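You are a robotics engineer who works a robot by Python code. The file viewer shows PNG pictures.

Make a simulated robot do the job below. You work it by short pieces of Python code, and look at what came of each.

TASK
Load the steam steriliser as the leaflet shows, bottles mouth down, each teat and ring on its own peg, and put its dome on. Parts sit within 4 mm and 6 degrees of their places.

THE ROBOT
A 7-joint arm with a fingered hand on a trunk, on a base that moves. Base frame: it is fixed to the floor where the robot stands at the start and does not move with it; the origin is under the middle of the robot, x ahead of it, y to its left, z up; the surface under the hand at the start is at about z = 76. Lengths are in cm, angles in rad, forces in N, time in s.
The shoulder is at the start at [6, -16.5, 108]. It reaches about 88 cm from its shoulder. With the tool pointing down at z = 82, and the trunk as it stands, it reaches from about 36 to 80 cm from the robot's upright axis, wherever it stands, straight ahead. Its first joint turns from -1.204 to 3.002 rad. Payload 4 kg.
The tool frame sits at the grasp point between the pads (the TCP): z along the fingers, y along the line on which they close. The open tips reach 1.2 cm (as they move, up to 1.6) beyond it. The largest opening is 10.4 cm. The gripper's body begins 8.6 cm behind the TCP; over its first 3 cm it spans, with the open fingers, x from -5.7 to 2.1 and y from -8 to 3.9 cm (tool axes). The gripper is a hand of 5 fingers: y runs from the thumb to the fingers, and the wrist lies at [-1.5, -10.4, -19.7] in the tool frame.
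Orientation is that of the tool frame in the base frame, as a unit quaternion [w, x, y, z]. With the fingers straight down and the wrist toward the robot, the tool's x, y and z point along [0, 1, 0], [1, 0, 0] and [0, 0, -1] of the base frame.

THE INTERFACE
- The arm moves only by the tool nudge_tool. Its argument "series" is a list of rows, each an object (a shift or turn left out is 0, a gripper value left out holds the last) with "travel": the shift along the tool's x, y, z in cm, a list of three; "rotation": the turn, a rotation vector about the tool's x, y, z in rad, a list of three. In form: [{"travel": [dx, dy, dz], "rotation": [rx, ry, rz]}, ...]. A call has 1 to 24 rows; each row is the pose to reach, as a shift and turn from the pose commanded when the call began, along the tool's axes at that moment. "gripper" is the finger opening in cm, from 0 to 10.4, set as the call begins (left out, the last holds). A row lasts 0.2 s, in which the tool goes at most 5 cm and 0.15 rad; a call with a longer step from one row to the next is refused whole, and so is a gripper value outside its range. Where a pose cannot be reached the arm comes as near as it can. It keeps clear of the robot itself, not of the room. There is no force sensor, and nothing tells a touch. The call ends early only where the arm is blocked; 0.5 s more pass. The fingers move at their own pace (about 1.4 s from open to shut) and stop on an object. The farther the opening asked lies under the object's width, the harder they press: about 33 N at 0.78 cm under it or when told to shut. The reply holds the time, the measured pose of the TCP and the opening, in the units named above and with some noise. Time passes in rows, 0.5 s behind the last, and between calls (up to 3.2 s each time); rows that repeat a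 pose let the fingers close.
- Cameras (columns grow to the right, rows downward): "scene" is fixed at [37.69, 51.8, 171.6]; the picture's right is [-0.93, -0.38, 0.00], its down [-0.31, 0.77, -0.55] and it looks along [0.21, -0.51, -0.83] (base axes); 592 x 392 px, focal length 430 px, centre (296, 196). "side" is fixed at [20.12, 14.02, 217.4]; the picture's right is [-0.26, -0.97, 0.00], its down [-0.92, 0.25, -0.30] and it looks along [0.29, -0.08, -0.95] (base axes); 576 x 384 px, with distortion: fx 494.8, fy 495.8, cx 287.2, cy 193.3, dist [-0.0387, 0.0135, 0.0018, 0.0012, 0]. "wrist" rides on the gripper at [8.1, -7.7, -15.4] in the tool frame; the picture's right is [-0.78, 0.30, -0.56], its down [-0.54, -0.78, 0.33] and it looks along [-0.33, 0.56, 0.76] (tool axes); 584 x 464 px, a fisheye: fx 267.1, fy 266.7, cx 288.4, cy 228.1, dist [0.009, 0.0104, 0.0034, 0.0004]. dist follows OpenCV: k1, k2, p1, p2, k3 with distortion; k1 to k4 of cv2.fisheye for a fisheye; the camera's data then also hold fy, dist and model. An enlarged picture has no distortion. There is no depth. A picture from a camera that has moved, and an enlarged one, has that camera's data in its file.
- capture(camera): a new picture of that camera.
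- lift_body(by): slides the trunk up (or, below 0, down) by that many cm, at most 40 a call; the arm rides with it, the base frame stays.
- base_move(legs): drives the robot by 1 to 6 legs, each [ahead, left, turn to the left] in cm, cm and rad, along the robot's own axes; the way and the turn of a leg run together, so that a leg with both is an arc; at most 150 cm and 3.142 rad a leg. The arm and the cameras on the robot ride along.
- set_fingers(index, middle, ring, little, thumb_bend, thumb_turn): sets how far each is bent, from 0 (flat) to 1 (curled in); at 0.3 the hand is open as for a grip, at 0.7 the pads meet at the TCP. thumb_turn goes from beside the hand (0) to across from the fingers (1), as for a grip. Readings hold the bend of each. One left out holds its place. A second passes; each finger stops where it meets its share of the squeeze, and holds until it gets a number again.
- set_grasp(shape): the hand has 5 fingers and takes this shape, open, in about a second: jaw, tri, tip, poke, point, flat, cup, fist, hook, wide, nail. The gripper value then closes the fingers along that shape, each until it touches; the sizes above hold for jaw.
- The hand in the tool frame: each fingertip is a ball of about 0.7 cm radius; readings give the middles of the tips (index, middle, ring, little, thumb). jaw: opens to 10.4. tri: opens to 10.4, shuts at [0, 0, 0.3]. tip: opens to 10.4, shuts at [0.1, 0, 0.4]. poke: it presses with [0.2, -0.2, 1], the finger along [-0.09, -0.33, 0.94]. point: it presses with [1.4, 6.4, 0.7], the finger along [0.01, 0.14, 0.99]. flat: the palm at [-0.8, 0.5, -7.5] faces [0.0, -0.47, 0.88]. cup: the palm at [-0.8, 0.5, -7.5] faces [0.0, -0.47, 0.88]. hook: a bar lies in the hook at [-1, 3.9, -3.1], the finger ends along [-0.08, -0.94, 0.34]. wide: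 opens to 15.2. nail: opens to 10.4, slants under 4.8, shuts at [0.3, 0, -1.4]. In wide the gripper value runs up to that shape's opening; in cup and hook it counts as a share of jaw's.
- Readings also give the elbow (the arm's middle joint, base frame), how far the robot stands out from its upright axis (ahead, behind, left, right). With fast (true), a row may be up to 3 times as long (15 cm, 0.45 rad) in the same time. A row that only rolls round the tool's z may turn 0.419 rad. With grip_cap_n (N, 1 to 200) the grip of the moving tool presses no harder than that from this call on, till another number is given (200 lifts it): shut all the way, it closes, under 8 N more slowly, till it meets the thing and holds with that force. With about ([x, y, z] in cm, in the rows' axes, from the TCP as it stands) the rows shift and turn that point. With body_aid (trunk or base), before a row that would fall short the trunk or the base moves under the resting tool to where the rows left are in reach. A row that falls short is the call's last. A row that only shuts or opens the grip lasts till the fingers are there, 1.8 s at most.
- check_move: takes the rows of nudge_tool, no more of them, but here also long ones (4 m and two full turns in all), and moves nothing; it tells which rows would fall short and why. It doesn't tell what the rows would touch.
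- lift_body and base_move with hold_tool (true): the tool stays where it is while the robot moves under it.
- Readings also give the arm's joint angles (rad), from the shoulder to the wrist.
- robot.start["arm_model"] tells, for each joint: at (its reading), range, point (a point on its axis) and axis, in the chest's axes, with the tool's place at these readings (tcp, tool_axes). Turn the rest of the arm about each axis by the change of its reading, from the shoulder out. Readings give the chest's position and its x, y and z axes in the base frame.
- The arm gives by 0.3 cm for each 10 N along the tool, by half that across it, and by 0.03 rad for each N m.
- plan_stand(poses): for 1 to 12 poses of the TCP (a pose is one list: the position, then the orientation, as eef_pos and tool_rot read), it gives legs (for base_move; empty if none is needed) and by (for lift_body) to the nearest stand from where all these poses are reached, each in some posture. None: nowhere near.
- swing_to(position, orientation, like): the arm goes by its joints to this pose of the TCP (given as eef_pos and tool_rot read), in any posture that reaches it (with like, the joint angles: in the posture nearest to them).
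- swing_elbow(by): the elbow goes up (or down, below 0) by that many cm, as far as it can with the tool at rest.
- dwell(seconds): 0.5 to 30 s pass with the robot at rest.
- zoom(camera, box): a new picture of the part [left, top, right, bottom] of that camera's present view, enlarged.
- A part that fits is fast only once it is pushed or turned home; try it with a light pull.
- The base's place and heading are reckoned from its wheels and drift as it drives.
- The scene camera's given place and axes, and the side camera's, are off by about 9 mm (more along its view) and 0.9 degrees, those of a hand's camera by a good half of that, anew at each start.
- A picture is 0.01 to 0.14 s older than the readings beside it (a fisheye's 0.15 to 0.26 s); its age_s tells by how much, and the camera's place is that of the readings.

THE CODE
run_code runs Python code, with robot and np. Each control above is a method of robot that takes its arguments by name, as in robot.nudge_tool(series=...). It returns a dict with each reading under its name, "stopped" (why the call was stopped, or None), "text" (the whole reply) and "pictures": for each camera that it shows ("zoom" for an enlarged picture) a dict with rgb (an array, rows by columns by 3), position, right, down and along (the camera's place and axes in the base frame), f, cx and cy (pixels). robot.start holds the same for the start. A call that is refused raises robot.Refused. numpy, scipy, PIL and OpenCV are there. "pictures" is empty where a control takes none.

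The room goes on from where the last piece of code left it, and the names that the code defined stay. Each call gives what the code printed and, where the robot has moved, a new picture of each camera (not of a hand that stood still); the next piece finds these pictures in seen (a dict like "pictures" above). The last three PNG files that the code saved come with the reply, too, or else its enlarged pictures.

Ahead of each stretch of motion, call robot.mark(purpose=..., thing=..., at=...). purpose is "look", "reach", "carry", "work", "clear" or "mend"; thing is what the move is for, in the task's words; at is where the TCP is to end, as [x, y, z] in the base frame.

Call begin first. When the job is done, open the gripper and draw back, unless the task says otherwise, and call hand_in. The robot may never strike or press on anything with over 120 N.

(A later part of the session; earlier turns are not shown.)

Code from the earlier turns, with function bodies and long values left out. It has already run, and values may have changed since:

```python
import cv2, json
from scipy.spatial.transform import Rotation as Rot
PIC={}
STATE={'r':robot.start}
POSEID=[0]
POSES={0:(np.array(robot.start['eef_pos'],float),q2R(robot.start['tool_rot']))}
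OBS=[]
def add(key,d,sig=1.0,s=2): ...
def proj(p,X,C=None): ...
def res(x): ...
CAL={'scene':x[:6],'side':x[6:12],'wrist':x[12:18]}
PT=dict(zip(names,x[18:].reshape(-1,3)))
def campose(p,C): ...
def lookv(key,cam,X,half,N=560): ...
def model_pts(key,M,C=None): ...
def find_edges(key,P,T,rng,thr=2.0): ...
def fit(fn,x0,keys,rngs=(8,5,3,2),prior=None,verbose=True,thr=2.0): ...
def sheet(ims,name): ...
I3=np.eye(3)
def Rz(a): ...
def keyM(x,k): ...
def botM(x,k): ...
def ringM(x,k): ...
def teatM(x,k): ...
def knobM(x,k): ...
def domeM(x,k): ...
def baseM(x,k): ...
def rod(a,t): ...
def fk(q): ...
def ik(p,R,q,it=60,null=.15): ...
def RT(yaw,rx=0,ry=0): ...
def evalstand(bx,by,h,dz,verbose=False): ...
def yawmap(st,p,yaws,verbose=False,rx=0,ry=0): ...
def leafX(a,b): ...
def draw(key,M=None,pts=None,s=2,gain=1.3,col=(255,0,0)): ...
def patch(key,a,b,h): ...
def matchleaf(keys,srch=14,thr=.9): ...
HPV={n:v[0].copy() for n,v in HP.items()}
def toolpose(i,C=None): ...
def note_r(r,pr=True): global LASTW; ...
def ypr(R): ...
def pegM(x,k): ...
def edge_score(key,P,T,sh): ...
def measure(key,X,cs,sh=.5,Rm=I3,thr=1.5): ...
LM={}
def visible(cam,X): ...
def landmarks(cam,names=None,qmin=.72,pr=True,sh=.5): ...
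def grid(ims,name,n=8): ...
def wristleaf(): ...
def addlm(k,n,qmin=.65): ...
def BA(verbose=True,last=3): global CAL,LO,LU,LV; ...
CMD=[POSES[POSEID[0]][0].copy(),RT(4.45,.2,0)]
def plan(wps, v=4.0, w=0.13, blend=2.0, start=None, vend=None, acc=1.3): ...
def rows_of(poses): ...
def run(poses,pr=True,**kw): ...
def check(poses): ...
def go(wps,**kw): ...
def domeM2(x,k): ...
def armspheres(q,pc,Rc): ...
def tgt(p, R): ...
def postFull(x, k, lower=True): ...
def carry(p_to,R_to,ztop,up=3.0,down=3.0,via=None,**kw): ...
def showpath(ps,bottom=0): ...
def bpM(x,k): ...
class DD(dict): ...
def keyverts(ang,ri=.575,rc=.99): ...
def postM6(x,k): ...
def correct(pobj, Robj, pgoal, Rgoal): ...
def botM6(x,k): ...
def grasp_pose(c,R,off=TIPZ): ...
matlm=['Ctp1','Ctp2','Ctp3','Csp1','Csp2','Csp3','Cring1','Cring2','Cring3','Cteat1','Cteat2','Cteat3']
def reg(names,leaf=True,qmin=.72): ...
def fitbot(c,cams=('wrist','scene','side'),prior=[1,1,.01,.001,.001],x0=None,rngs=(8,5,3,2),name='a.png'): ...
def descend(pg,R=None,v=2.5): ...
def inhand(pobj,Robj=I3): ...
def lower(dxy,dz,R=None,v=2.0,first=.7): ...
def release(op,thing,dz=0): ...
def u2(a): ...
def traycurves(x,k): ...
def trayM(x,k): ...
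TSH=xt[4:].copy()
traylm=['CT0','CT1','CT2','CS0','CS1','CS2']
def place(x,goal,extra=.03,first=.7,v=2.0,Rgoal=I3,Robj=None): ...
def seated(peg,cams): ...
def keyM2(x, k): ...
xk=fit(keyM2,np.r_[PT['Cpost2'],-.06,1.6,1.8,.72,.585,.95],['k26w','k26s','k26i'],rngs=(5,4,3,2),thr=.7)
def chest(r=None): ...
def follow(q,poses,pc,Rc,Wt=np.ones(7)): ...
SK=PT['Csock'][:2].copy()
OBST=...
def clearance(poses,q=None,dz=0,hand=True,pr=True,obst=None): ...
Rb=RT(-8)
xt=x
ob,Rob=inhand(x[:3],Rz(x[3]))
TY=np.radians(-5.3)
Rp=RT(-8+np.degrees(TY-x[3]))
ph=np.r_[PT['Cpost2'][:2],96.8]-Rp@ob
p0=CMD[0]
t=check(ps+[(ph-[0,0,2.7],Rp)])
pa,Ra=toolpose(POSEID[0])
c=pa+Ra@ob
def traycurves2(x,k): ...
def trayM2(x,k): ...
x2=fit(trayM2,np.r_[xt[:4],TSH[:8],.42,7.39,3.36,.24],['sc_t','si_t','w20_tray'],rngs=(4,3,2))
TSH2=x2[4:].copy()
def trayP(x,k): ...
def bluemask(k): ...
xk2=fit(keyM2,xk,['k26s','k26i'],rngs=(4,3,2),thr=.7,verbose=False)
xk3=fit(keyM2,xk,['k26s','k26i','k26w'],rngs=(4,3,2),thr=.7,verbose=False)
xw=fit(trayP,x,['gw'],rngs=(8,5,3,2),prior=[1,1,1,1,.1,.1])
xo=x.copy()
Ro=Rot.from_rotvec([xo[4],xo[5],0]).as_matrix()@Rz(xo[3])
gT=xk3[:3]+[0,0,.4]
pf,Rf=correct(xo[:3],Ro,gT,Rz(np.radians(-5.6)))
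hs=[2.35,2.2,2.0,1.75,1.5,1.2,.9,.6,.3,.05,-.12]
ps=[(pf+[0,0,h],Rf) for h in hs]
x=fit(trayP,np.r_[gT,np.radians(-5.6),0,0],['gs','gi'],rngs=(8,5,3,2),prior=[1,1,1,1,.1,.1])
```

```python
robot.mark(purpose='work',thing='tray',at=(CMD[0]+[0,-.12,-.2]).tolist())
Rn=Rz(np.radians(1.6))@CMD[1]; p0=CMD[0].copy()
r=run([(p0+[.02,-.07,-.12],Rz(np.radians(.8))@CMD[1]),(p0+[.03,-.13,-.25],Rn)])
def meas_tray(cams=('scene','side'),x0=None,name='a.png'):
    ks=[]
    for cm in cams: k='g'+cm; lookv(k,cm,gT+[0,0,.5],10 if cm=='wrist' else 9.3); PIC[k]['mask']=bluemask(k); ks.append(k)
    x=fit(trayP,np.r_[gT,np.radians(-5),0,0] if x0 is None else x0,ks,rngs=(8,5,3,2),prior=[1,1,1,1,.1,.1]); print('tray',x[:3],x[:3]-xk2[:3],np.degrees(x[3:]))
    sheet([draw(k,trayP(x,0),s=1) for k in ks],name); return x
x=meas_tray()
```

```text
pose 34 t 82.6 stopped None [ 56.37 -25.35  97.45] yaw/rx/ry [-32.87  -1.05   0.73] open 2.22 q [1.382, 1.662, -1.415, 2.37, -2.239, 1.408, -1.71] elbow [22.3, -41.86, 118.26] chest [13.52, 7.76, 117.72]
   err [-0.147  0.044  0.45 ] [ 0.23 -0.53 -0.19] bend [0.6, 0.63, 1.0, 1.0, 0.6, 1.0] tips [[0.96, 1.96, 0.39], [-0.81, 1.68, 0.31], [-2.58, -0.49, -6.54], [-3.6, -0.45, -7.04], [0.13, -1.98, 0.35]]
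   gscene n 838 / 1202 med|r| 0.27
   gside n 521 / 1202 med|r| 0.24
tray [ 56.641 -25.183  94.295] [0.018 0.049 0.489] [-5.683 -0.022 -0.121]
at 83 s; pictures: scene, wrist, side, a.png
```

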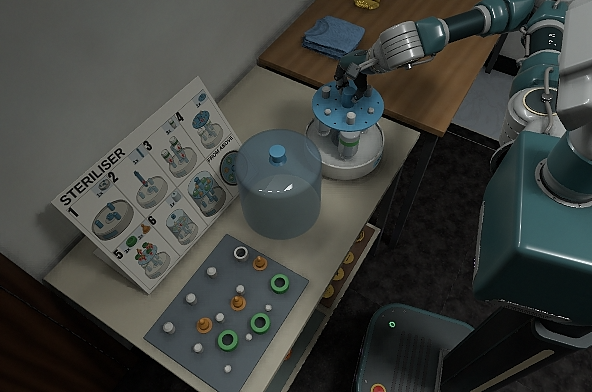

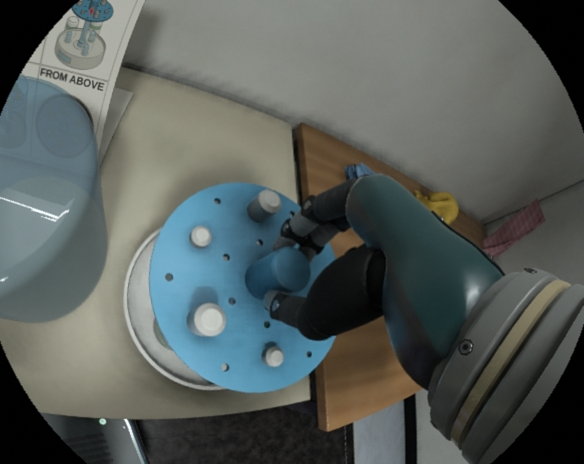

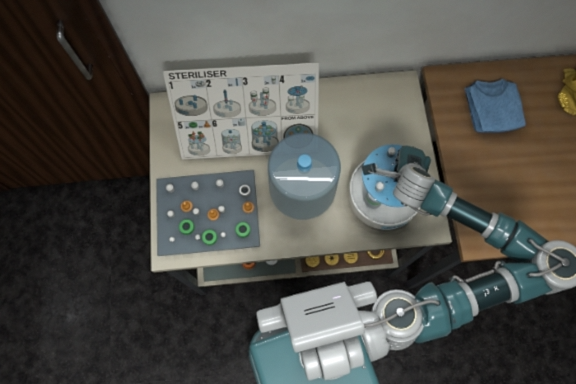

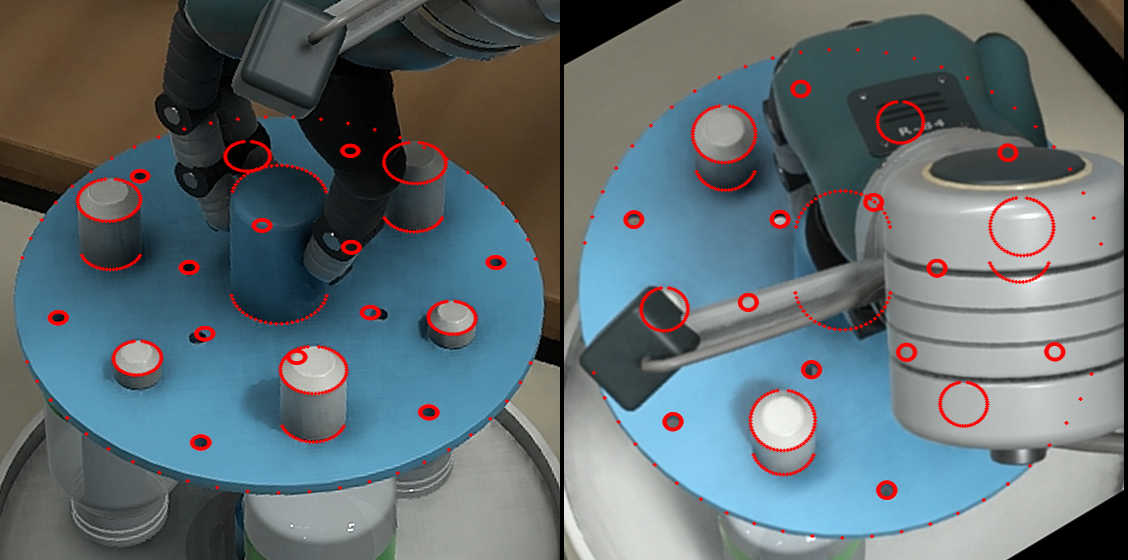

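```python
OBST['tray']=(SK,8.8,97.0); OBST['hub']=(SK,1.6,98.7)
ZM=PT['Chold'][2]-1.95; print(ZM,[PT['Cring%d'%i] for i in(1,2,3)],[PT['Cteat%d'%i] for i in(1,2,3)])
def topick(pg,Rb,start=None,hov=3.6):
    p0,R0=start or CMD; y0=ypr(R0)[0]; y1=ypr(Rb)[0]; ph=pg+[0,0,hov]
    return plan([(np.r_[p0[:2],101.3],R0),(np.r_[(p0[0]+pg[0])/2+1,-5,103],RT(.45*y0+.55*y1)),(np.r_[pg[0],max(pg[1]-5,14.5),100],Rb),(np.r_[pg[:2],88],Rb),(ph,Rb)],blend=1.9,v=4.6,acc=1.4,start=start)
for dz in(0,6):
    for n,z,yaw in(('Cring3',78,0),('Cring2',78,0),('Cring1',78,0),('Cteat3',79.6,0),('Cteat3',79.6,-15),('Cteat2',79.6,0),('Cteat1',79.6,10)):
        pg=np.r_[PT[n][:2],z]; ps=topick(pg,RT(yaw)); print(dz,n,yaw,len(ps),end=' ')
        pc,Rc=chest(); q0=follow(np.array(STATE['r']['joint angles']),[(CMD[0]+[0,0,5],CMD[1])]*3,pc+[0,0,dz],Rc)[-1]
        clearance((ps+[(pg,RT(yaw))])[3:],q=q0,dz=dz)
```

```text
76.56096942381632 [array([61.85 , 33.799, 78.341]), array([57.079, 27.93 , 78.34 ]), array([56.805, 18.039, 78.339])] [array([68.371, 32.716, 76.751]), array([63.801, 25.493, 76.758]), array([63.316, 14.947, 76.746])]
0 Cring3 0 17 clear: [(('elbow', 'tray'), np.float64(-0.4), 14), (('fore', 'dome'), np.float64(3.3), 14), (('elbow', 'bB'), np.float64(4.3), 14), (('elbow', 'hub'), np.float64(4.8), 14), (('hand', 'dome'), np.float64(5.7), 10)] joint margins [1.45 0.72 0.76 0.08 0.17 0.16 1.32] elbow [ 51.2 -14.4 104.4]
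0 Cring2 0 19 clear: [(('elbow', 'dome'), np.float64(2.7), 16), (('fore', 'dome'), np.float64(4.2), 16), (('elbow', 'tray'), np.float64(7.0), 16), (('elbow', 'knob'), np.float64(7.4), 15), (('hand', 'hub'), np.float64(7.4), 0)] joint margins [1.45 0.42 0.75 0.09 0.27 0.12 1.32] elbow [ 51.9  -4.3 105.1]
0 Cring1 0 20 clear: [(('elbow', 'dome'), np.float64(3.5), 17), (('fore', 'dome'), np.float64(5.9), 17), (('hand', 'knob'), np.float64(7.6), 4), (('hand', 'hub'), np.float64(7.6), 0), (('hand', 'tray'), np.float64(7.9), 0)] joint margins [1.44 0.26 0.79 0.13 0.32 0.17 1.31] elbow [ 50.9   1.2 105.5]
0 Cteat3 0 17 clear: [(('elbow', 'tray'), np.float64(-0.4), 14), (('hand', 'dome'), np.float64(1.4), 11), (('fore', 'dome'), np.float64(2.7), 14), (('elbow', 'hub'), np.float64(3.2), 14), (('flange', 'dome'), np.float64(3.4), 14)] joint margins [1.46 0.83 0.87 0.14 0.22 0.25 1.3 ] elbow [ 50.7 -17.9 105.5]
0 Cteat3 -15 17 clear: [(('elbow', 'tray'), np.float64(0.3), 14), (('hand', 'dome'), np.float64(1.1), 11), (('fore', 'dome'), np.float64(3.2), 14), (('elbow', 'hub'), np.float64(4.6), 14), (('flange', 'dome'), np.float64(5.0), 14)] joint margins [1.45 0.74 0.85 0.14 0.27 0.11 1.36] elbow [ 51.5 -15.2 105.7]
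0 Cteat2 0 18 clear: [(('elbow', 'dome'), np.float64(3.3), 15), (('fore', 'dome'), np.float64(3.9), 15), (('elbow', 'tray'), np.float64(4.8), 15), (('fore', 'knob'), np.float64(6.3), 15), (('hand', 'knob'), np.float64(7.1), 4)] joint margins [1.45 0.51 0.85 0.14 0.28 0.23 1.3 ] elbow [ 52.3  -7.4 105.6]
0 Cteat1 10 20 clear: [(('elbow', 'dome'), np.float64(3.3), 17), (('fore', 'dome'), np.float64(4.9), 17), (('hand', 'knob'), np.float64(7.3), 4), (('hand', 'hub'), np.float64(7.5), 0), (('elbow', 'knob'), np.float64(7.6), 16)] joint margins [1.45 0.33 0.89 0.17 0.34 0.34 1.19] elbow [ 51.7  -1.2 106. ]
6 Cring3 0 17 clear: [(('elbow', 'tray'), np.float64(2.7), 14), (('fore', 'dome'), np.float64(5.0), 14), (('hand', 'dome'), np.float64(5.7), 10), (('elbow', 'hub'), np.float64(7.1), 13), (('elbow', 'bB'), np.float64(7.4), 14)] joint margins [1.57 0.7  0.72 0.07 0.05 0.22 1.4 ] elbow [ 49.5 -14.  107. ]
6 Cring2 0 19 clear: [(('elbow', 'dome'), np.float64(5.8), 16), (('fore', 'dome'), np.float64(6.2), 16), (('hand', 'hub'), np.float64(7.4), 0), (('hand', 'tray'), np.float64(7.9), 0), (('hand', 'knob'), np.float64(8.7), 4)] joint margins [1.56 0.41 0.71 0.08 0.15 0.18 1.4 ] elbow [ 50.   -4.  107.2]
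6 Cring1 0 20 clear: [(('elbow', 'dome'), np.float64(6.9), 17), (('hand', 'knob'), np.float64(7.6), 4), (('hand', 'hub'), np.float64(7.6), 0), (('hand', 'tray'), np.float64(7.9), 0), (('fore', 'dome'), np.float64(8.2), 17)] joint margins [1.56 0.23 0.76 0.12 0.22 0.23 1.39] elbow [ 48.9   2.  107.9]
6 Cteat3 0 17 clear: [(('hand', 'dome'), np.float64(1.4), 11), (('elbow', 'tray'), np.float64(3.1), 14), (('flange', 'dome'), np.float64(3.4), 14), (('fore', 'dome'), np.float64(3.5), 14), (('wrist', 'dome'), np.float64(5.3), 14)] joint margins [1.56 0.8  0.82 0.13 0.11 0.33 1.38] elbow [ 49.6 -17.1 108.5]
6 Cteat3 -15 17 clear: [(('hand', 'dome'), np.float64(1.1), 11), (('elbow', 'tray'), np.float64(3.6), 14), (('fore', 'dome'), np.float64(4.5), 14), (('flange', 'dome'), np.float64(5.0), 14), (('hand', 'knob'), np.float64(7.0), 5)] joint margins [1.56 0.72 0.81 0.14 0.17 0.18 1.44] elbow [ 50.3 -14.4 108.5]
6 Cteat2 0 18 clear: [(('fore', 'dome'), np.float64(5.7), 15), (('elbow', 'dome'), np.float64(6.5), 15), (('hand', 'knob'), np.float64(7.1), 4), (('elbow', 'tray'), np.float64(7.4), 15), (('hand', 'hub'), np.float64(7.6), 0)] joint margins [1.56 0.49 0.81 0.14 0.18 0.3  1.38] elbow [ 50.8  -6.7 108.3]
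6 Cteat1 10 20 clear: [(('elbow', 'dome'), np.float64(6.9), 17), (('hand', 'knob'), np.float64(7.3), 4), (('fore', 'dome'), np.float64(7.3), 17), (('hand', 'hub'), np.float64(7.5), 0), (('hand', 'tray'), np.float64(7.7), 0)] joint margins [1.55 0.29 0.85 0.17 0.26 0.43 1.23] elbow [ 50.1  -0.  108.9]
at 83 s; pictures: none, as the robot has not moved
```

```python
r=release(5.8,'tray',dz=.25); assert r['opening']>5.3
robot.mark(purpose='clear',thing='tray',at=(CMD[0]+[0,0,6]).tolist())
r=robot.lift_body(by=6); note_r(r); CMD[0]=CMD[0]+[0,0,6]; print(POSES[POSEID[0]][0]-CMD[0])
xtr=meas_tray(x0=x)
def settray(x):
    global TRAY,RTRAY
    TRAY=x.copy(); RTRAY=Rot.from_rotvec([x[4],x[5],0]).as_matrix()@Rz(x[3])
def pegpos(kind,i): return TRAY[:3]+RTRAY@np.r_[6.006*u2(i*2*np.pi/3+(np.pi/3 if kind=='S' else 0)),0]
settray(xtr); print([pegpos('T',i) for i in range(3)])
def topick(pg,Rb,hov=3.4,rise=True):
    p0,R0=CMD; y0=ypr(R0)[0]; y1=ypr(Rb)[0]; ph=pg+[0,0,hov]; xm=min(59.5,max(57.5,(p0[0]+pg[0])/2))
    W=([(np.r_[p0[:2],101.8],R0)] if rise else [])+[(np.r_[xm,-5,102.3],RT(.45*y0+.55*y1)),(np.r_[pg[0],max(pg[1]-6,16),98.5],Rb),(np.r_[pg[:2],88],Rb),(ph,Rb)]
    return plan(W,blend=1.9,v=4.6,acc=1.4)
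Rb=RT(-20); pg=grasp_pose(np.r_[PT['Cring3'][:2],ZM+1.05],Rb,np.array([0,-.1,.37]))
ps=topick(pg,Rb,rise=False); showpath(ps,1.2); t=check(ps+[(pg,Rb)]); clearance(ps+[(pg,Rb)])
```

```text
released: opening 2.84 t 83.3
Traceback (most recent call last):
  File "code58", line 2, in <module>
    r=release(5.8,'tray',dz=.25); assert r['opening']>5.3
                                         ^^^^^^^^^^^^^^^^
AssertionError
at 83 s; pictures: scene, wrist, side
```

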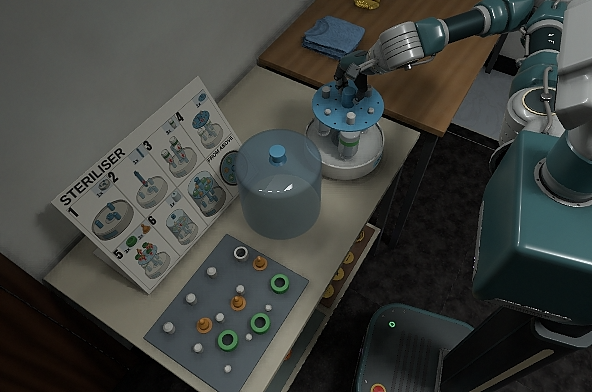

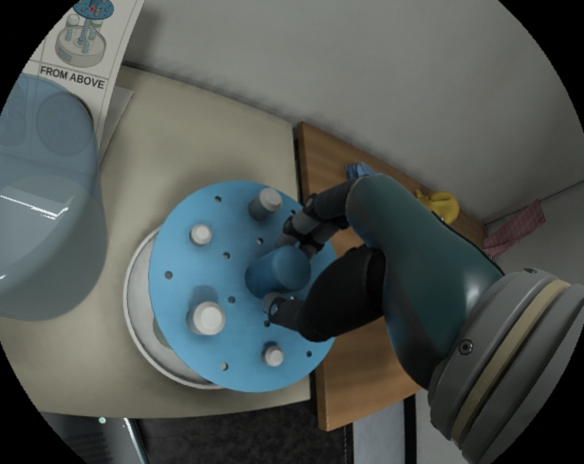

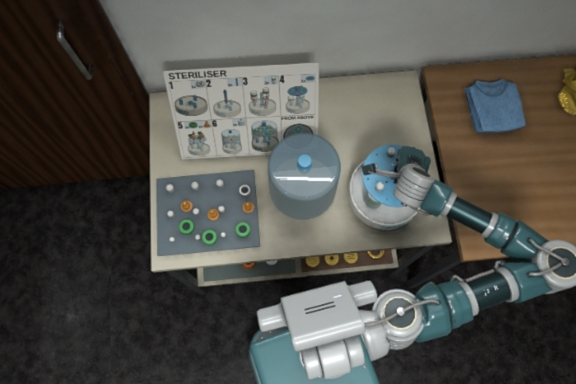

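```python
r=robot.dwell(seconds=.5); note_r(r); assert r['opening']>5.0
robot.mark(purpose='clear',thing='tray',at=(CMD[0]+[0,0,6]).tolist())
r=robot.lift_body(by=6); note_r(r); CMD[0]=CMD[0]+[0,0,6]; print(POSES[POSEID[0]][0]-CMD[0])
xtr=meas_tray(x0=x)
def settray(x):
    global TRAY,RTRAY
    TRAY=x.copy(); RTRAY=Rot.from_rotvec([x[4],x[5],0]).as_matrix()@Rz(x[3])
def pegpos(kind,i): return TRAY[:3]+RTRAY@np.r_[6.006*u2(i*2*np.pi/3+(np.pi/3 if kind=='S' else 0)),0]
settray(xtr); print([pegpos('T',i) for i in range(3)])
def topick(pg,Rb,hov=3.4,rise=True):
    p0,R0=CMD; y0=ypr(R0)[0]; y1=ypr(Rb)[0]; ph=pg+[0,0,hov]; xm=min(59.5,max(57.5,(p0[0]+pg[0])/2))
    W=([(np.r_[p0[:2],101.8],R0)] if rise else [])+[(np.r_[xm,-5,102.3],RT(.45*y0+.55*y1)),(np.r_[pg[0],max(pg[1]-6,16),98.5],Rb),(np.r_[pg[:2],88],Rb),(ph,Rb)]
    return plan(W,blend=1.9,v=4.6,acc=1.4)
Rb=RT(-20); pg=grasp_pose(np.r_[PT['Cring3'][:2],ZM+1.05],Rb,np.array([0,-.1,.37]))
ps=topick(pg,Rb,rise=False); showpath(ps,1.2); t=check(ps+[(pg,Rb)]); clearance(ps+[(pg,Rb)])
```

```text
pose 36 t 84.3 stopped None [ 56.19 -25.35  97.32] yaw/rx/ry [-32.77  -0.79   0.48] open 5.81 q [1.381, 1.662, -1.417, 2.374, -2.239, 1.412, -1.707] elbow [22.65, -41.52, 118.04] chest [13.64, 7.7, 117.59]
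pose 37 t 85.7 stopped None [ 56.46 -25.42 103.26] yaw/rx/ry [-32.77  -0.79   0.48] open 5.82 q [1.34, 1.66, -1.374, 2.372, -2.234, 1.41, -1.709] elbow [22.14, -41.84, 124.19] chest [13.74, 7.71, 123.51]
[-0.057 -0.026  0.01 ]
   gscene n 974 / 1202 med|r| 0.24
   gside n 552 / 1202 med|r| 0.23
tray [ 56.646 -25.153  94.321] [0.024 0.079 0.515] [-5.755 -0.077 -0.046]
[array([ 62.622, -25.756,  94.326]), array([ 54.18 , -19.677,  94.311]), array([ 53.137, -30.027,  94.324])]
[ 56.6 -24.1 103.2] -32.26 dome dist 23.4 bottom 102.0
[ 56.7 -21.5 103.1] -31.35 dome dist 21.0 bottom 101.9
[ 56.9 -17.5 102.9] -29.98 dome dist 17.3 bottom 101.7
[ 57.1 -12.9 102.7] -28.41 dome dist 13.3 bottom 101.5
[ 57.3  -8.3 102.4] -26.84 dome dist 10.0 bottom 101.2
[ 57.4  -3.7 102. ] -25.38 dome dist 8.1 bottom 100.8
[ 57.3   0.8 101.3] -24.13 dome dist 8.7 bottom 100.1
[ 57.2   5.3 100.4] -22.9 dome dist 11.3 bottom 99.2
[57.1  9.8 99.6] -21.67 dome dist 14.8 bottom 98.4
[56.9 14.3 98.6] -20.47 dome dist 18.7 bottom 97.4
[56.9 16.7 94.9] -20.01 dome dist 20.9 bottom 93.7
[56.9 17.5 90.4] -20.0 dome dist 21.7 bottom 89.2
[56.9 18.  86.7] -20.0 dome dist 22.1 bottom 85.5
[56.9 18.  84. ] -20.0 dome dist 22.1 bottom 82.8
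[56.9 18.  82.2] -20.0 dome dist 22.1 bottom 81.0
[56.9 18.  81.4] -20.0 dome dist 22.1 bottom 80.2
check: 17 rows; every row is in reach
fingertips at the last pose, as now bent (base frame): [[60.5, 17.7, 77.6], [59.9, 16.1, 77.7], [55.2, 15.9, 83.5], [54.8, 14.9, 84.2], [53.3, 19.3, 77.7]]
clear: [(('elbow', 'tray'), np.float64(3.9), 16), (('fore', 'dome'), np.float64(4.8), 16), (('hand', 'dome'), np.float64(5.9), 12), (('elbow', 'dome'), np.float64(6.7), 16), (('hand', 'hub'), np.float64(7.2), 1)] joint margins [1.61 0.6  0.74 0.07 0.17 0.   1.31] elbow [ 50.1 -10.5 106.4]
at 86 s; pictures: scene, wrist, side, a.png
```

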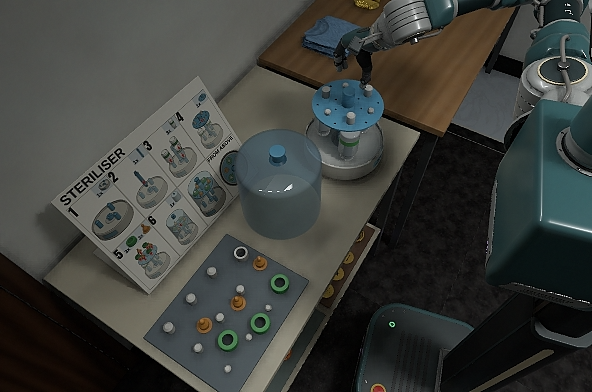

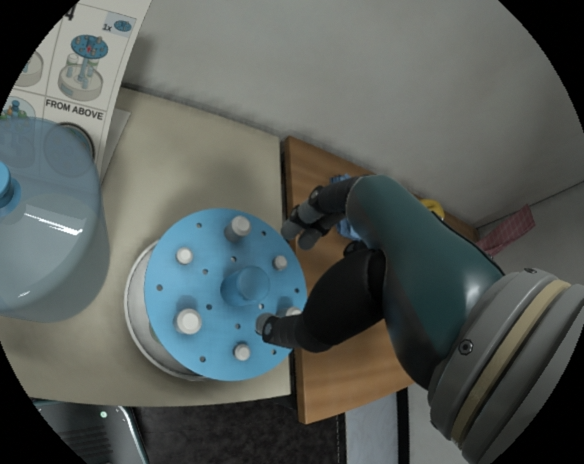

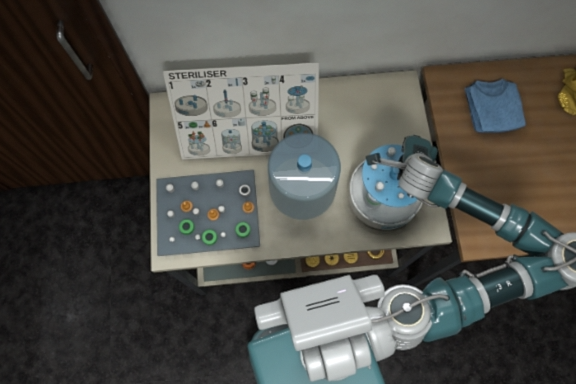

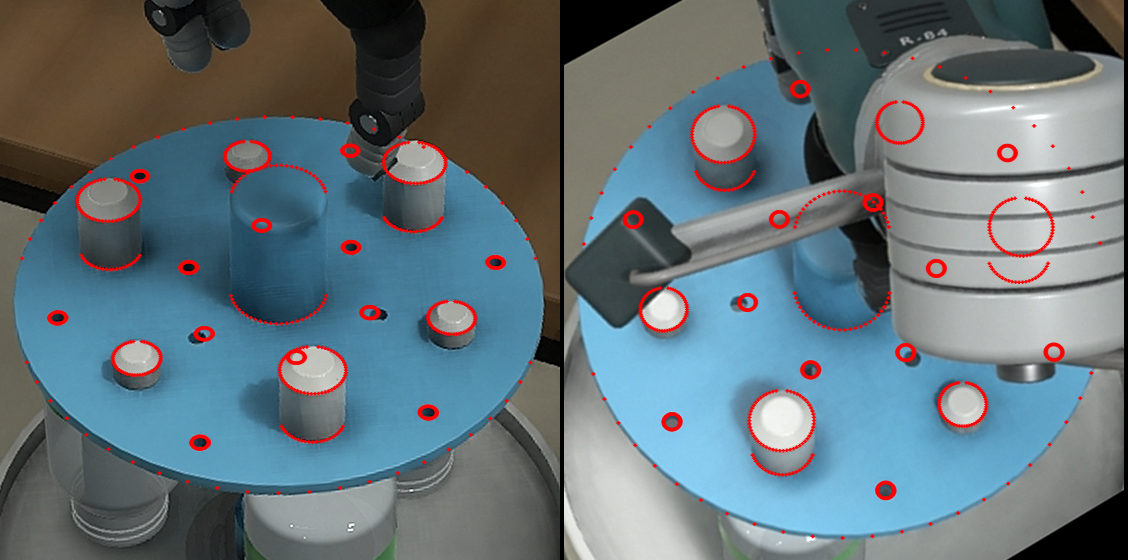

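```python
def topick(pg,Rb,hov=3.4,rise=True):
    p0,R0=CMD; y0=ypr(R0)[0]; y1=ypr(Rb)[0]; ph=pg+[0,0,hov]
    W=([(np.r_[p0[:2],101.8],R0)] if rise else [])+[(np.r_[60,-7,102],RT(.3*y0+.7*y1)),(np.r_[max(pg[0]-1,58.5),max(pg[1]-6,16),98.5],Rb),(np.r_[pg[:2],88],Rb),(ph,Rb)]
    return plan(W,blend=1.9,v=4.6,acc=1.4)
Rb=RT(-8); pg=grasp_pose(np.r_[PT['Cring3'][:2],ZM+1.05],Rb,np.array([0,-.1,.37]))
ps=topick(pg,Rb,rise=False); t=check(ps+[(pg,Rb)]); clearance(ps+[(pg,Rb)]); assert 'every row' in t
robot.mark(purpose='reach',thing='ring',at=pg.tolist())
r=run(ps)
def measure(key,X,cs,sh=.5,Rm=I3,thr=1.5):
    p=PIC[key]; pos,R=campose(p,CAL); X=np.array(X,float); d=(X-pos)@R[:,2]; px=d/p['f']
    duv,sc=edge_score(key,*model_pts(key,[(X,Rm,cs)]),int(min(45,sh/px)))
    fn=lambda x,k:[(X+R[:,0]*x[0]+R[:,1]*x[1],Rm,cs)]
    x=fit(fn,duv*px,[key],rngs=(3,2.5),verbose=False,thr=thr); M=fn(x,key); P,T=model_pts(key,M); e,n,ok=find_edges(key,P,T,3,thr)
    r=((proj(p,P)-e)*n).sum(1); q=(ok&(abs(r)<max(1.3,.04/px))).mean()
    return proj(p,M[0][0]),q,x,M,px
ims=landmarks('wrist',matlm+['Chold'],qmin=.8); grid(ims,'a.png',6); wristleaf(); BA(last=1)
print(PT['Cring3'],toolpose(POSEID[0])[0]); clearance([tuple(CMD),(pg,Rb)])
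```

```text
check: 18 rows; every row is in reach
fingertips at the last pose, as now bent (base frame): [[60.5, 18.5, 77.6], [60.2, 16.8, 77.7], [55.7, 15.7, 83.5], [55.5, 14.6, 84.2], [53.1, 18.6, 77.7]]
clear: [(('elbow', 'tray'), np.float64(2.5), 17), (('fore', 'dome'), np.float64(4.7), 17), (('hand', 'dome'), np.float64(5.7), 13), (('hand', 'knob'), np.float64(6.5), 7), (('elbow', 'bB'), np.float64(6.9), 17)] joint margins [1.62 0.66 0.75 0.12 0.08 0.16 1.29] elbow [ 49.5 -12.8 106. ]
pose 38 t 89.4 stopped None [56.77 18.07 81.48] yaw/rx/ry [-8.19  0.09  0.08] open 5.82 q [1.241, 0.232, -1.946, 1.868, -2.615, 1.562, -1.054] elbow [52.76, -11.45, 111.94] chest [13.81, 8.12, 123.55]
   err [-0.134  0.044  0.099] [ 0.09  0.08 -0.19] bend [0.48, 0.48, 0.95, 0.96, 0.48, 0.99] tips [[0.89, 3.63, 0.33], [-0.72, 3.57, 0.24], [-2.47, -0.77, -5.55], [-3.57, -0.81, -6.12], [0.09, -3.73, 0.26]]
wrist Ctp1 0.96(0.18,0.22) Ctp2 0.91(0.19,0.17) Ctp3 0.81(0.16,0.09) Csp1 0.94(0.15,0.25) Csp2 0.98(0.18,0.15) Csp3 1.00(0.14,-0.00) Cring1 1.00(0.18,0.21) Cring2 0.75(0.16,0.07)X Cring3 0.63(0.09,0.00)X Cteat1 0.97(0.19,0.20) Cteat2 1.00(0.16,0.10) Cteat3 0.41(0.08,0.25)X Chold 0.62(0.15,0.12)X
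leaf 35
it 9 cost 374.4002477013382 n 1600
scene [0.326 0.269 1.994] [  4.4 -16.7   3.7] sd [0.122 0.101 0.119] [1.  1.2 1.1]
side [ 0.263 -0.181 -0.716] [10.8 -4.7 -1.6] sd [0.114 0.184 0.143] [1.4 0.8 1.1]
wrist [ 0.164  0.1   -0.061] [-4.1 -5.2  1.2] sd [0.04  0.048 0.079] [1.3 1.2 1.2]
('pose', 38) [-0.023  0.167  0.243] [-0.9  0.7  0.4] sd [0.04  0.038 0.033] [0.8 0.9 0.9]
  bad [('w0_L3', 'L52', [-1.4, -4.1]), ('w0_tip0', 'F0_0', [1.6, 4.5]), ('wr6_Cknob2', 'Cknob2', [2.7, -4.5]), ('wr32_L3', 'L50', [-1.8, -5.5])]
[56.814 18.031 78.304] [56.747 18.237 81.723]
clear: [(('hand', 'dome'), np.float64(5.7), 0), (('elbow', 'tray'), np.float64(5.8), 1), (('fore', 'dome'), np.float64(6.0), 1), (('elbow', 'dome'), np.float64(8.9), 1), (('elbow', 'hub'), np.float64(9.3), 1)] joint margins [1.73 0.62 0.58 0.65 0.19 0.46 1.94] elbow [ 51.9 -11.  110.2]
at 89 s; pictures: scene, wrist, side, a.png
```

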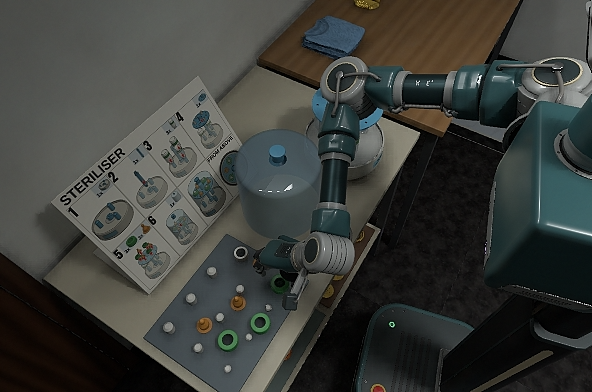

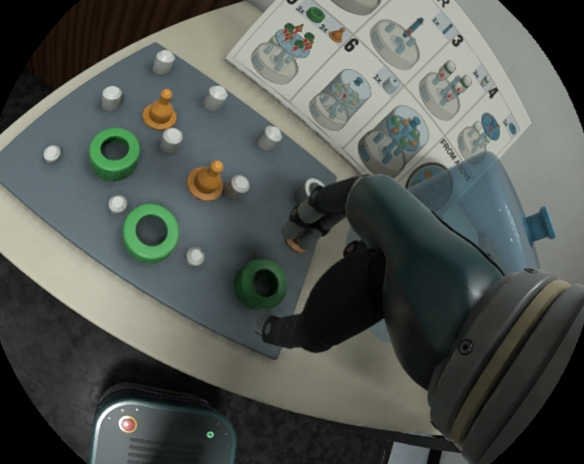

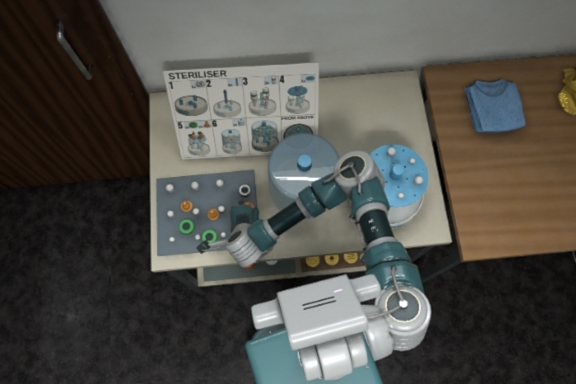

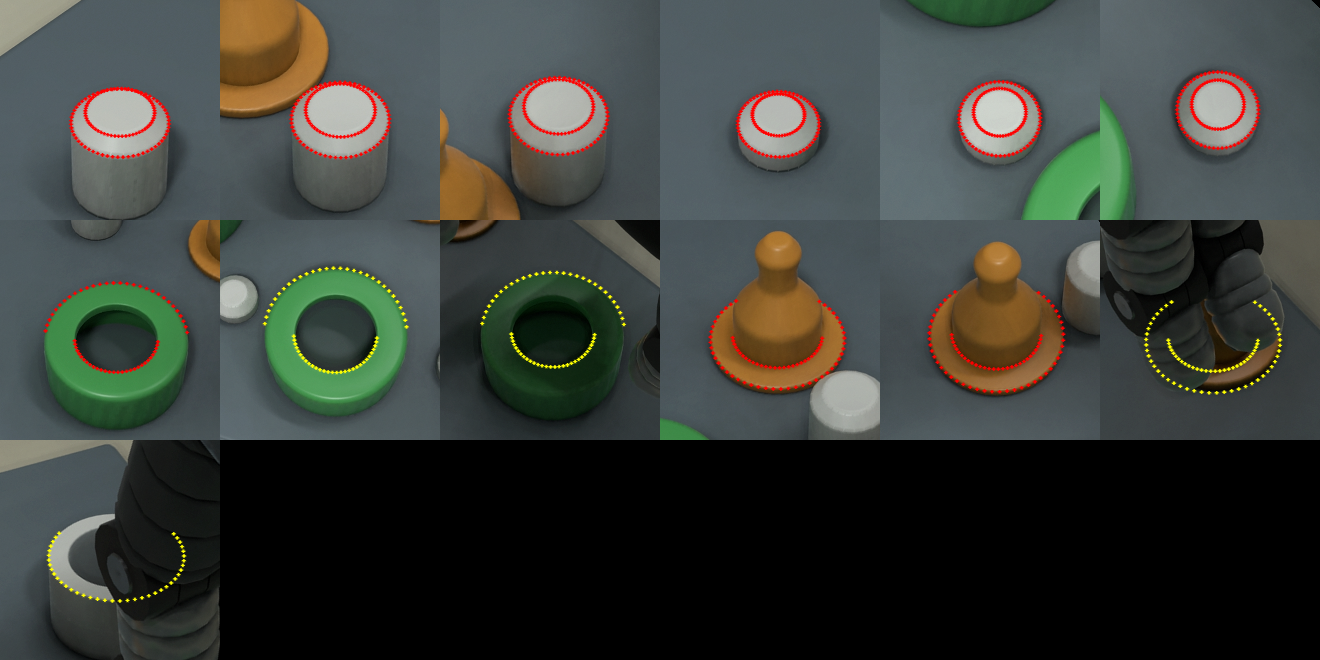

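```python
def handcheck(name='a.png',gain=2):
    pid=POSEID[0]; p1,R1=toolpose(pid)
    for pre,cam in(('sc','scene'),('si','side')): lookv(pre+'_H%d'%pid,cam,p1+R1@np.array([-1.3,-1.2,-12.5]),3,N=300)
    sheet([draw(k+'_H%d'%pid,pts=[p1+R1@HPV['H_s%d'%i] for i in(1,2,3,4)],s=2,gain=gain) for k in('sc','si')],name)
handcheck()
pa,Ra=toolpose(POSEID[0]); tp=np.array(STATE['r']['fingertips'])[[0,1,4]]@Ra.T+pa; ims=[]
for cm in('wrist','scene'):
    lookv('g'+cm,cm,pa-[0,0,1],5.5,N=420); im=draw('g'+cm,[(PT['Cring3'],I3,LM['Cring3'][1])],s=1.7,gain=2.2)
    for X in tp:
        uv=proj(PIC['g'+cm],X)*1.7; d=np.linalg.norm(campose(PIC['g'+cm],CAL)[0]-X); cv2.circle(im,(int(uv[0]),int(uv[1])),int(1.7*PIC['g'+cm]['f']*.7/d),(255,255,0),1)
    ims.append(im)
sheet(ims,'b.png')
```

```text
at 89 s; pictures: a.png, b.png
```

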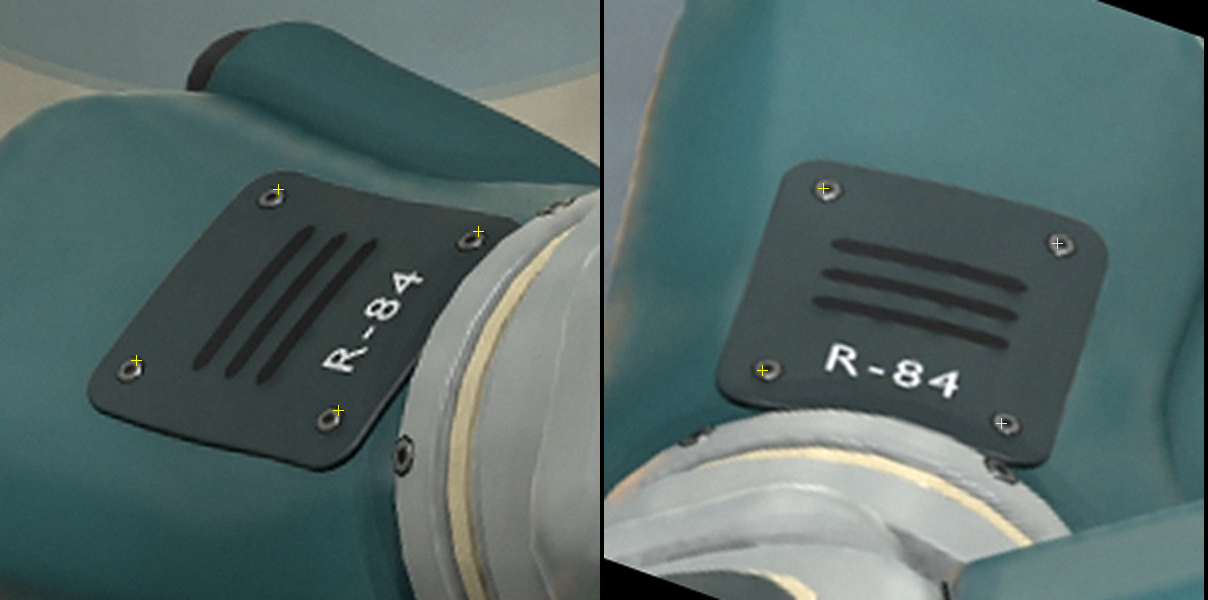

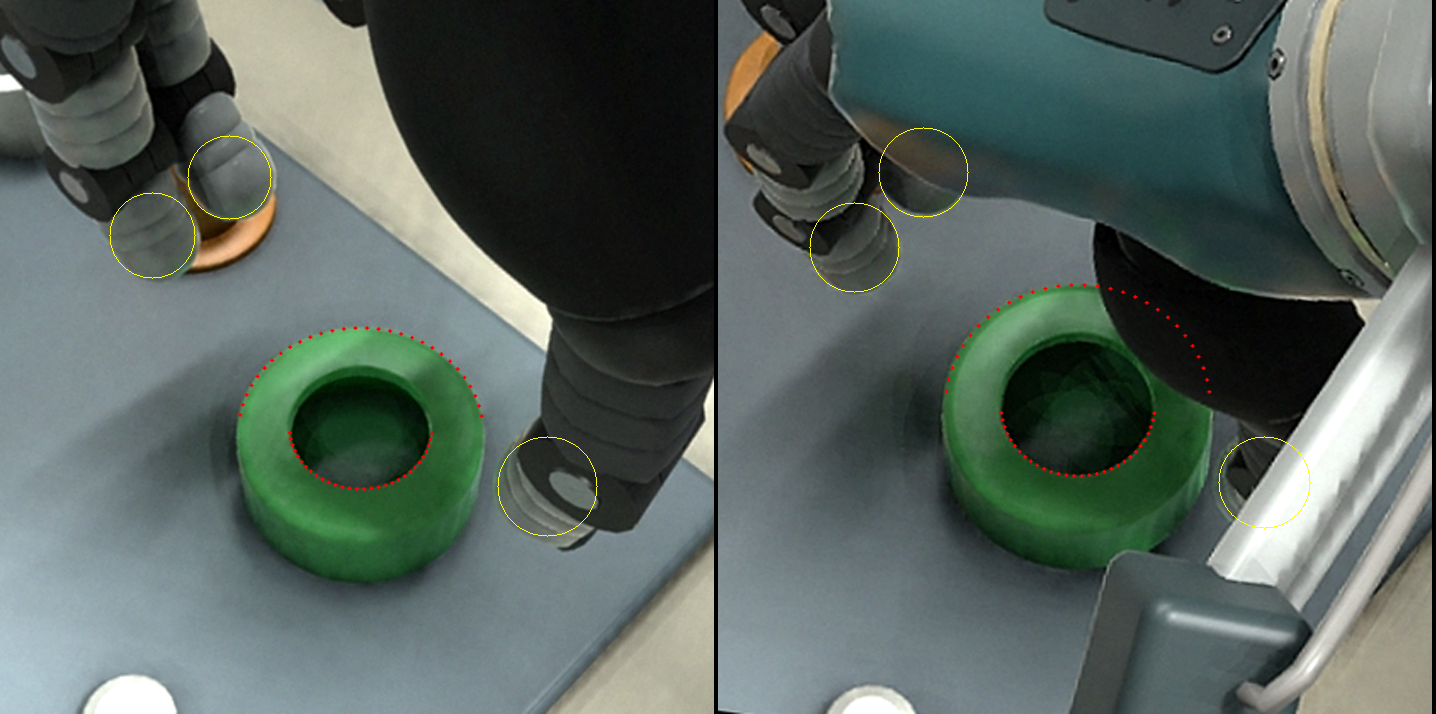

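```python
add('sc_H38',dict(H_s1=(130,369),H_s2=(271,197),H_s3=(470,240),H_s4=(329,419)),.8);add('si_H38',dict(H_s1=(224,189),H_s2=(456,244),H_s3=(402,424),H_s4=(163,370)),.8)
BA(last=1); ZM=PT['Chold'][2]-1.95; print(ZM,PT['Cring3'])
pg=grasp_pose(np.r_[PT['Cring3'][:2],ZM+1.1],Rb,np.array([0,-.1,.37]))
r=descend(pg,v=2.0); r=run([tuple(CMD)],gripper=0,grip_cap_n=10)
LM.pop('Cring3'); matlm.remove('Cring3')
reg(matlm,qmin=.8)
def ringP(x,k):
    R=Rot.from_rotvec([x[3],x[4],0]).as_matrix()
    return [(x[:3],R,[('circ',1.215,0,(-85,85)),('circ',1.2,-.3,(120,240)),('circ',2.095,-.08,(95,265)),('circ',2.1,-1.8,(-55,55))])]
def greenmask(k,d=15):
    a=PIC[k]['rgb'].astype(float); m=((a[...,1]>1.3*a[...,0])&(a[...,1]>1.2*a[...,2])&(a[...,1]>18)).astype(np.uint8)
    return cv2.dilate(cv2.morphologyEx(m,cv2.MORPH_OPEN,np.ones((5,5))),np.ones((d,d)))>0
def fitring(c,cams=('wrist','scene'),prior=[1,1,.3,.1,.1],name='a.png',x0=None,half=3.6):
    ks=[]
    for cm in cams: k='g'+cm; lookv(k,cm,np.array(c)-[0,0,.8],half,N=300); PIC[k]['mask']=greenmask(k); ks.append(k)
    x=fit(ringP,np.r_[c,0,0] if x0 is None else x0,ks,rngs=(14,10,6,4,2.5),thr=.8,prior=prior)
    sheet([draw(k,ringP(x,k),s=1.8,gain=2.) for k in ks],name); return x
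x=fitring(PT['Cring3']); print(x[:3]-PT['Cring3'],np.degrees(x[3:]),inhand(x[:3])[0])
```

```text
it 10 cost 402.87069720143813 n 1616
scene [0.329 0.251 2.013] [  4.2 -16.7   3.6] sd [0.122 0.101 0.119] [1.  1.2 1.1]
side [ 0.274 -0.202 -0.705] [10.6 -4.8 -1.6] sd [0.112 0.184 0.143] [1.4 0.8 1. ]
wrist [ 0.159  0.109 -0.058] [-4.  -5.1  1.3] sd [0.04  0.048 0.079] [1.3 1.2 1.2]
('pose', 38) [-0.014  0.162  0.227] [-0.8  0.1  0.5] sd [0.04  0.037 0.033] [0.8 0.9 0.8]
  bad [('w0_L3', 'L52', [-1.4, -4.1]), ('w0_tip0', 'F0_0', [1.5, 4.3]), ('wr6_Cbp2', 'Cbp2', [-0.1, -3.7]), ('wr6_Cknob2', 'Cknob2', [3.0, -4.8]), ('wr32_L3', 'L50', [-1.8, -5.5]), ('sc_H38', 'H_s1', [4.1, -5.3]), ('sc_H38', 'H_s2', [4.2, -4.7]), ('sc_H38', 'H_s3', [5.2, -5.1]), ('sc_H38', 'H_s4', [5.6, -5.1])]
76.54765173915088 [56.812 18.031 78.303]
pose 39 t 90.5 stopped None [56.95 17.98 77.87] yaw/rx/ry [-8.19  0.09  0.08] open 5.82 q [1.187, 0.218, -1.99, 1.791, -2.67, 1.503, -1.037] elbow [51.99, -11.19, 109.96] chest [13.8, 8.12, 123.55]
   err [-0.109  0.169  0.179] [ 0.09  0.08 -0.19] bend [0.48, 0.48, 0.95, 0.96, 0.48, 0.99] tips [[0.89, 3.63, 0.33], [-0.72, 3.57, 0.24], [-2.47, -0.77, -5.55], [-3.57, -0.81, -6.12], [0.09, -3.73, 0.26]]
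pose 40 t 92.9 stopped None [56.97 18.   77.86] yaw/rx/ry [-8.19 -0.08  0.09] open 3.48 q [1.187, 0.216, -1.99, 1.787, -2.672, 1.501, -1.037] elbow [51.79, -10.78, 110.4] chest [13.77, 8.11, 123.55]
   err [-0.089  0.189  0.169] [ 0.08 -0.09 -0.19] bend [0.57, 0.57, 1.0, 1.0, 0.55, 1.0] tips [[0.9, 2.23, 0.33], [-0.87, 2.37, 0.39], [-2.56, -0.59, -6.3], [-3.58, -0.81, -6.83], [-0.09, -2.75, 0.24]]
leaf 43
reg 10 [ 0.017  0.068 -0.155] [ 1.3 -0.9 -1. ]
   gwrist n 89 / 94 med|r| 0.42
   gscene n 62 / 94 med|r| 0.23
[ 0.076 -0.02  -0.01 ] [0.632 0.203] [-0.084 -0.094 -0.62 ]
at 93 s; pictures: scene, wrist, side, a.png
```

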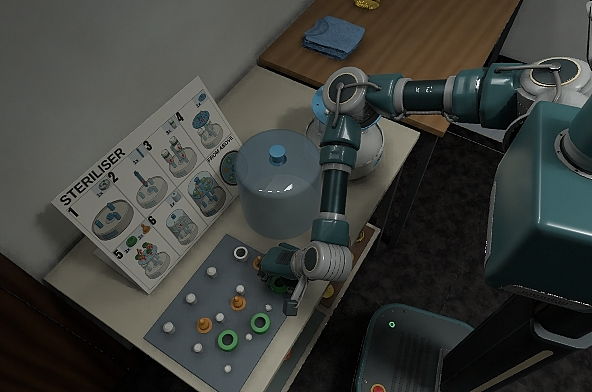

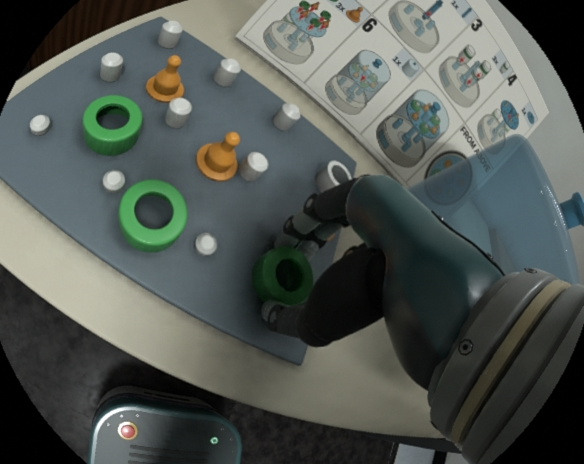

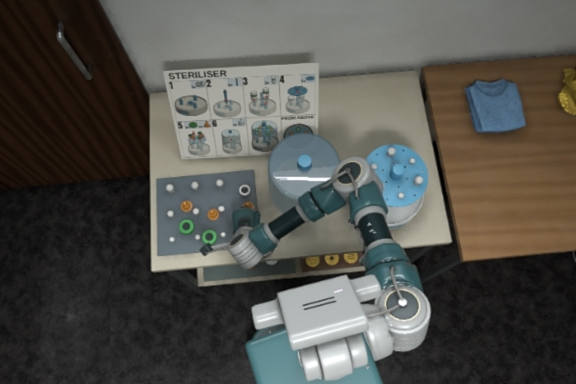

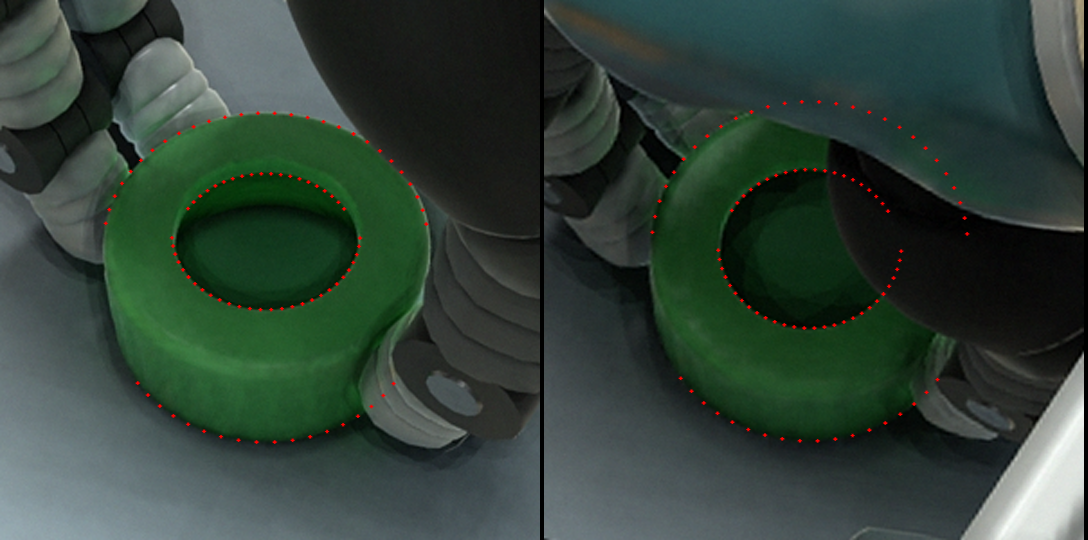

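```python
def tail(ps):
    # gentler end: replace the last step by a decaying one
    (pa_,Ra_),(pb_,Rb_)=ps[-2],ps[-1]; v=Rot.from_matrix(Ra_@Rb_.T).as_rotvec()
    return ps[:-1]+[(pb_+f*(pa_-pb_),Rot.from_rotvec(f*v).as_matrix()@Rb_) for f in(.25,.04,0)]
ob,Rob=inhand(x[:3],Rot.from_rotvec([x[3],x[4],0]).as_matrix())
def toplace(ph,Rp,xm=60.5):
    p0,R0=CMD; y0=ypr(R0)[0]; y1=ypr(Rp)[0]
    W=[(np.r_[p0[:2],89],R0),(np.r_[max(p0[0]-2,58.5),max(p0[1]-7,16),100],R0),(np.r_[xm,-6,102.8],RT(.7*y0+.3*y1)),(np.r_[ph[:2],103],Rp),(ph,Rp)]
    return tail(plan(W,blend=1.6,v=4.6,acc=1.4))
Rp=RT(-58); ph=pegpos('T',0)+[0,0,2.62+.7+1.8]-Rp@ob
ps=toplace(ph,Rp,62); showpath(ps[-9:],1.2); t=check(ps+[(ph-[0,0,3.3],Rp)]); clearance(ps+[(ph-[0,0,3.3],Rp)],obst={k:v for k,v in OBST.items() if k!='tray'}); assert 'every row' in t and len(ps)<=24
robot.mark(purpose='carry',thing='ring',at=(ph-[0,0,3.2]).tolist())
r=run(ps)
def regtray(name='b.png'):
    # tray pose from the fixed cameras, then the wrist camera's pose from the tray
    ks=[]
    for cm in('scene','side','wrist'): k='t'+cm; lookv(k,cm,TRAY[:3]+[0,0,.5],10 if cm=='wrist' else 9.3); PIC[k]['mask']=bluemask(k); ks.append(k)
    x=fit(trayP,TRAY,ks[:2],rngs=(5,3,2),prior=[.2,.2,.05,.02,.02,.02],verbose=False); print('tray',x[:3],np.degrees(x[3:])); settray(x)
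    key=('pose',POSEID[0]); CAL[key]=np.zeros(6)
    xw=fit(trayP,x,['twrist'],rngs=(14,10,6,4,2.5),prior=[1,1,1,.01,.01,.01]); Rw=Rot.from_rotvec([xw[4],xw[5],0]).as_matrix()@Rz(xw[3]); dR=RTRAY@Rw.T; t=POSES[POSEID[0]][0]
    CAL[key]=np.r_[x[:3]+dR@(t-xw[:3])-t,Rot.from_matrix(dR).as_rotvec()]; print('pose corr',CAL[key][:3],(CAL[key][3:]*1000).round(1))
    sheet([draw(k,trayP(x,0),s=1) for k in ks],name)
regtray()
pa,Ra=toolpose(POSEID[0]); c=pa+Ra@ob
x=fitring(c,('wrist',),prior=[1,1,.1,.1,.1]); print('wrist only',x[:3]-pegpos('T',0),np.degrees(x[3:]),x[:3]-c)
x=fitring(c,('wrist','scene'),x0=x); print('both',x[:3]-pegpos('T',0),np.degrees(x[3:]),x[:3]-c)
```

```text
[ 62.3 -12.9 102.9] -35.19 dome dist 10.9 bottom 101.7
[ 62.4 -16.9 102.9] -42.35 dome dist 14.8 bottom 101.7
[ 62.6 -20.9 103. ] -49.29 dome dist 18.7 bottom 101.8
[ 62.7 -24.  102.9] -54.91 dome dist 21.8 bottom 101.7
[ 62.7 -25.7 101.2] -57.79 dome dist 23.4 bottom 100.0
[ 62.7 -25.8  99.6] -57.99 dome dist 23.5 bottom 98.4
[ 62.7 -25.8  99. ] -58.0 dome dist 23.5 bottom 97.8
[ 62.7 -25.8  98.9] -58.0 dome dist 23.5 bottom 97.7
[ 62.7 -25.8  98.8] -58.0 dome dist 23.5 bottom 97.6
check: 22 rows; every row is in reach
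fingertips at the last pose, as now bent (base frame): [[64.6, -27.2, 95.2], [63.1, -28.3, 95.2], [60.1, -26.5, 101.8], [59.1, -27.0, 102.4], [61.1, -23.5, 95.3]]
clear: [(('hand', 'hub'), np.float64(1.8), 21), (('hand', 'post'), np.float64(3.7), 21), (('hand', 'dome'), np.float64(5.4), 2), (('hand', 'bA'), np.float64(6.5), 21), (('fore', 'dome'), np.float64(6.6), 0)] joint margins [1.34 0.63 0.58 0.24 0.21 0.28 1.61] elbow [ 33.3 -39.3 122.5]
pose 41 t 97.7 stopped None [ 62.61 -25.7   98.82] yaw/rx/ry [-57.95  -0.17   0.19] open 3.5 q [1.497, 1.342, -1.651, 2.101, -2.285, 1.642, -1.271] elbow [32.95, -39.83, 122.89] chest [13.73, 7.66, 123.64]
   err [-0.133  0.091 -0.006] [-0.05 -0.25  0.05] bend [0.57, 0.58, 1.0, 1.0, 0.56, 1.0] tips [[0.9, 2.23, 0.33], [-0.88, 2.36, 0.34], [-2.48, -0.51, -6.53], [-3.69, -0.63, -7.08], [0.0, -2.71, 0.38]]
tray [ 56.645 -25.165  94.311] [-5.792 -0.068 -0.028]
   twrist n 720 / 1202 med|r| 0.25
pose corr [-0.078 -0.166 -0.115] [-3.2 -0.3  0.8]
   gwrist n 89 / 94 med|r| 0.27
wrist only [-0.006  0.049  4.922] [-0.995  1.81 ] [ 0.207  0.105 -0.088]
   gwrist n 90 / 94 med|r| 0.29
   gscene n 48 / 94 med|r| 0.39
both [0.    0.068 4.954] [-0.887  1.876] [ 0.213  0.125 -0.056]
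at 98 s; pictures: scene, wrist, side, b.png, a.png
```

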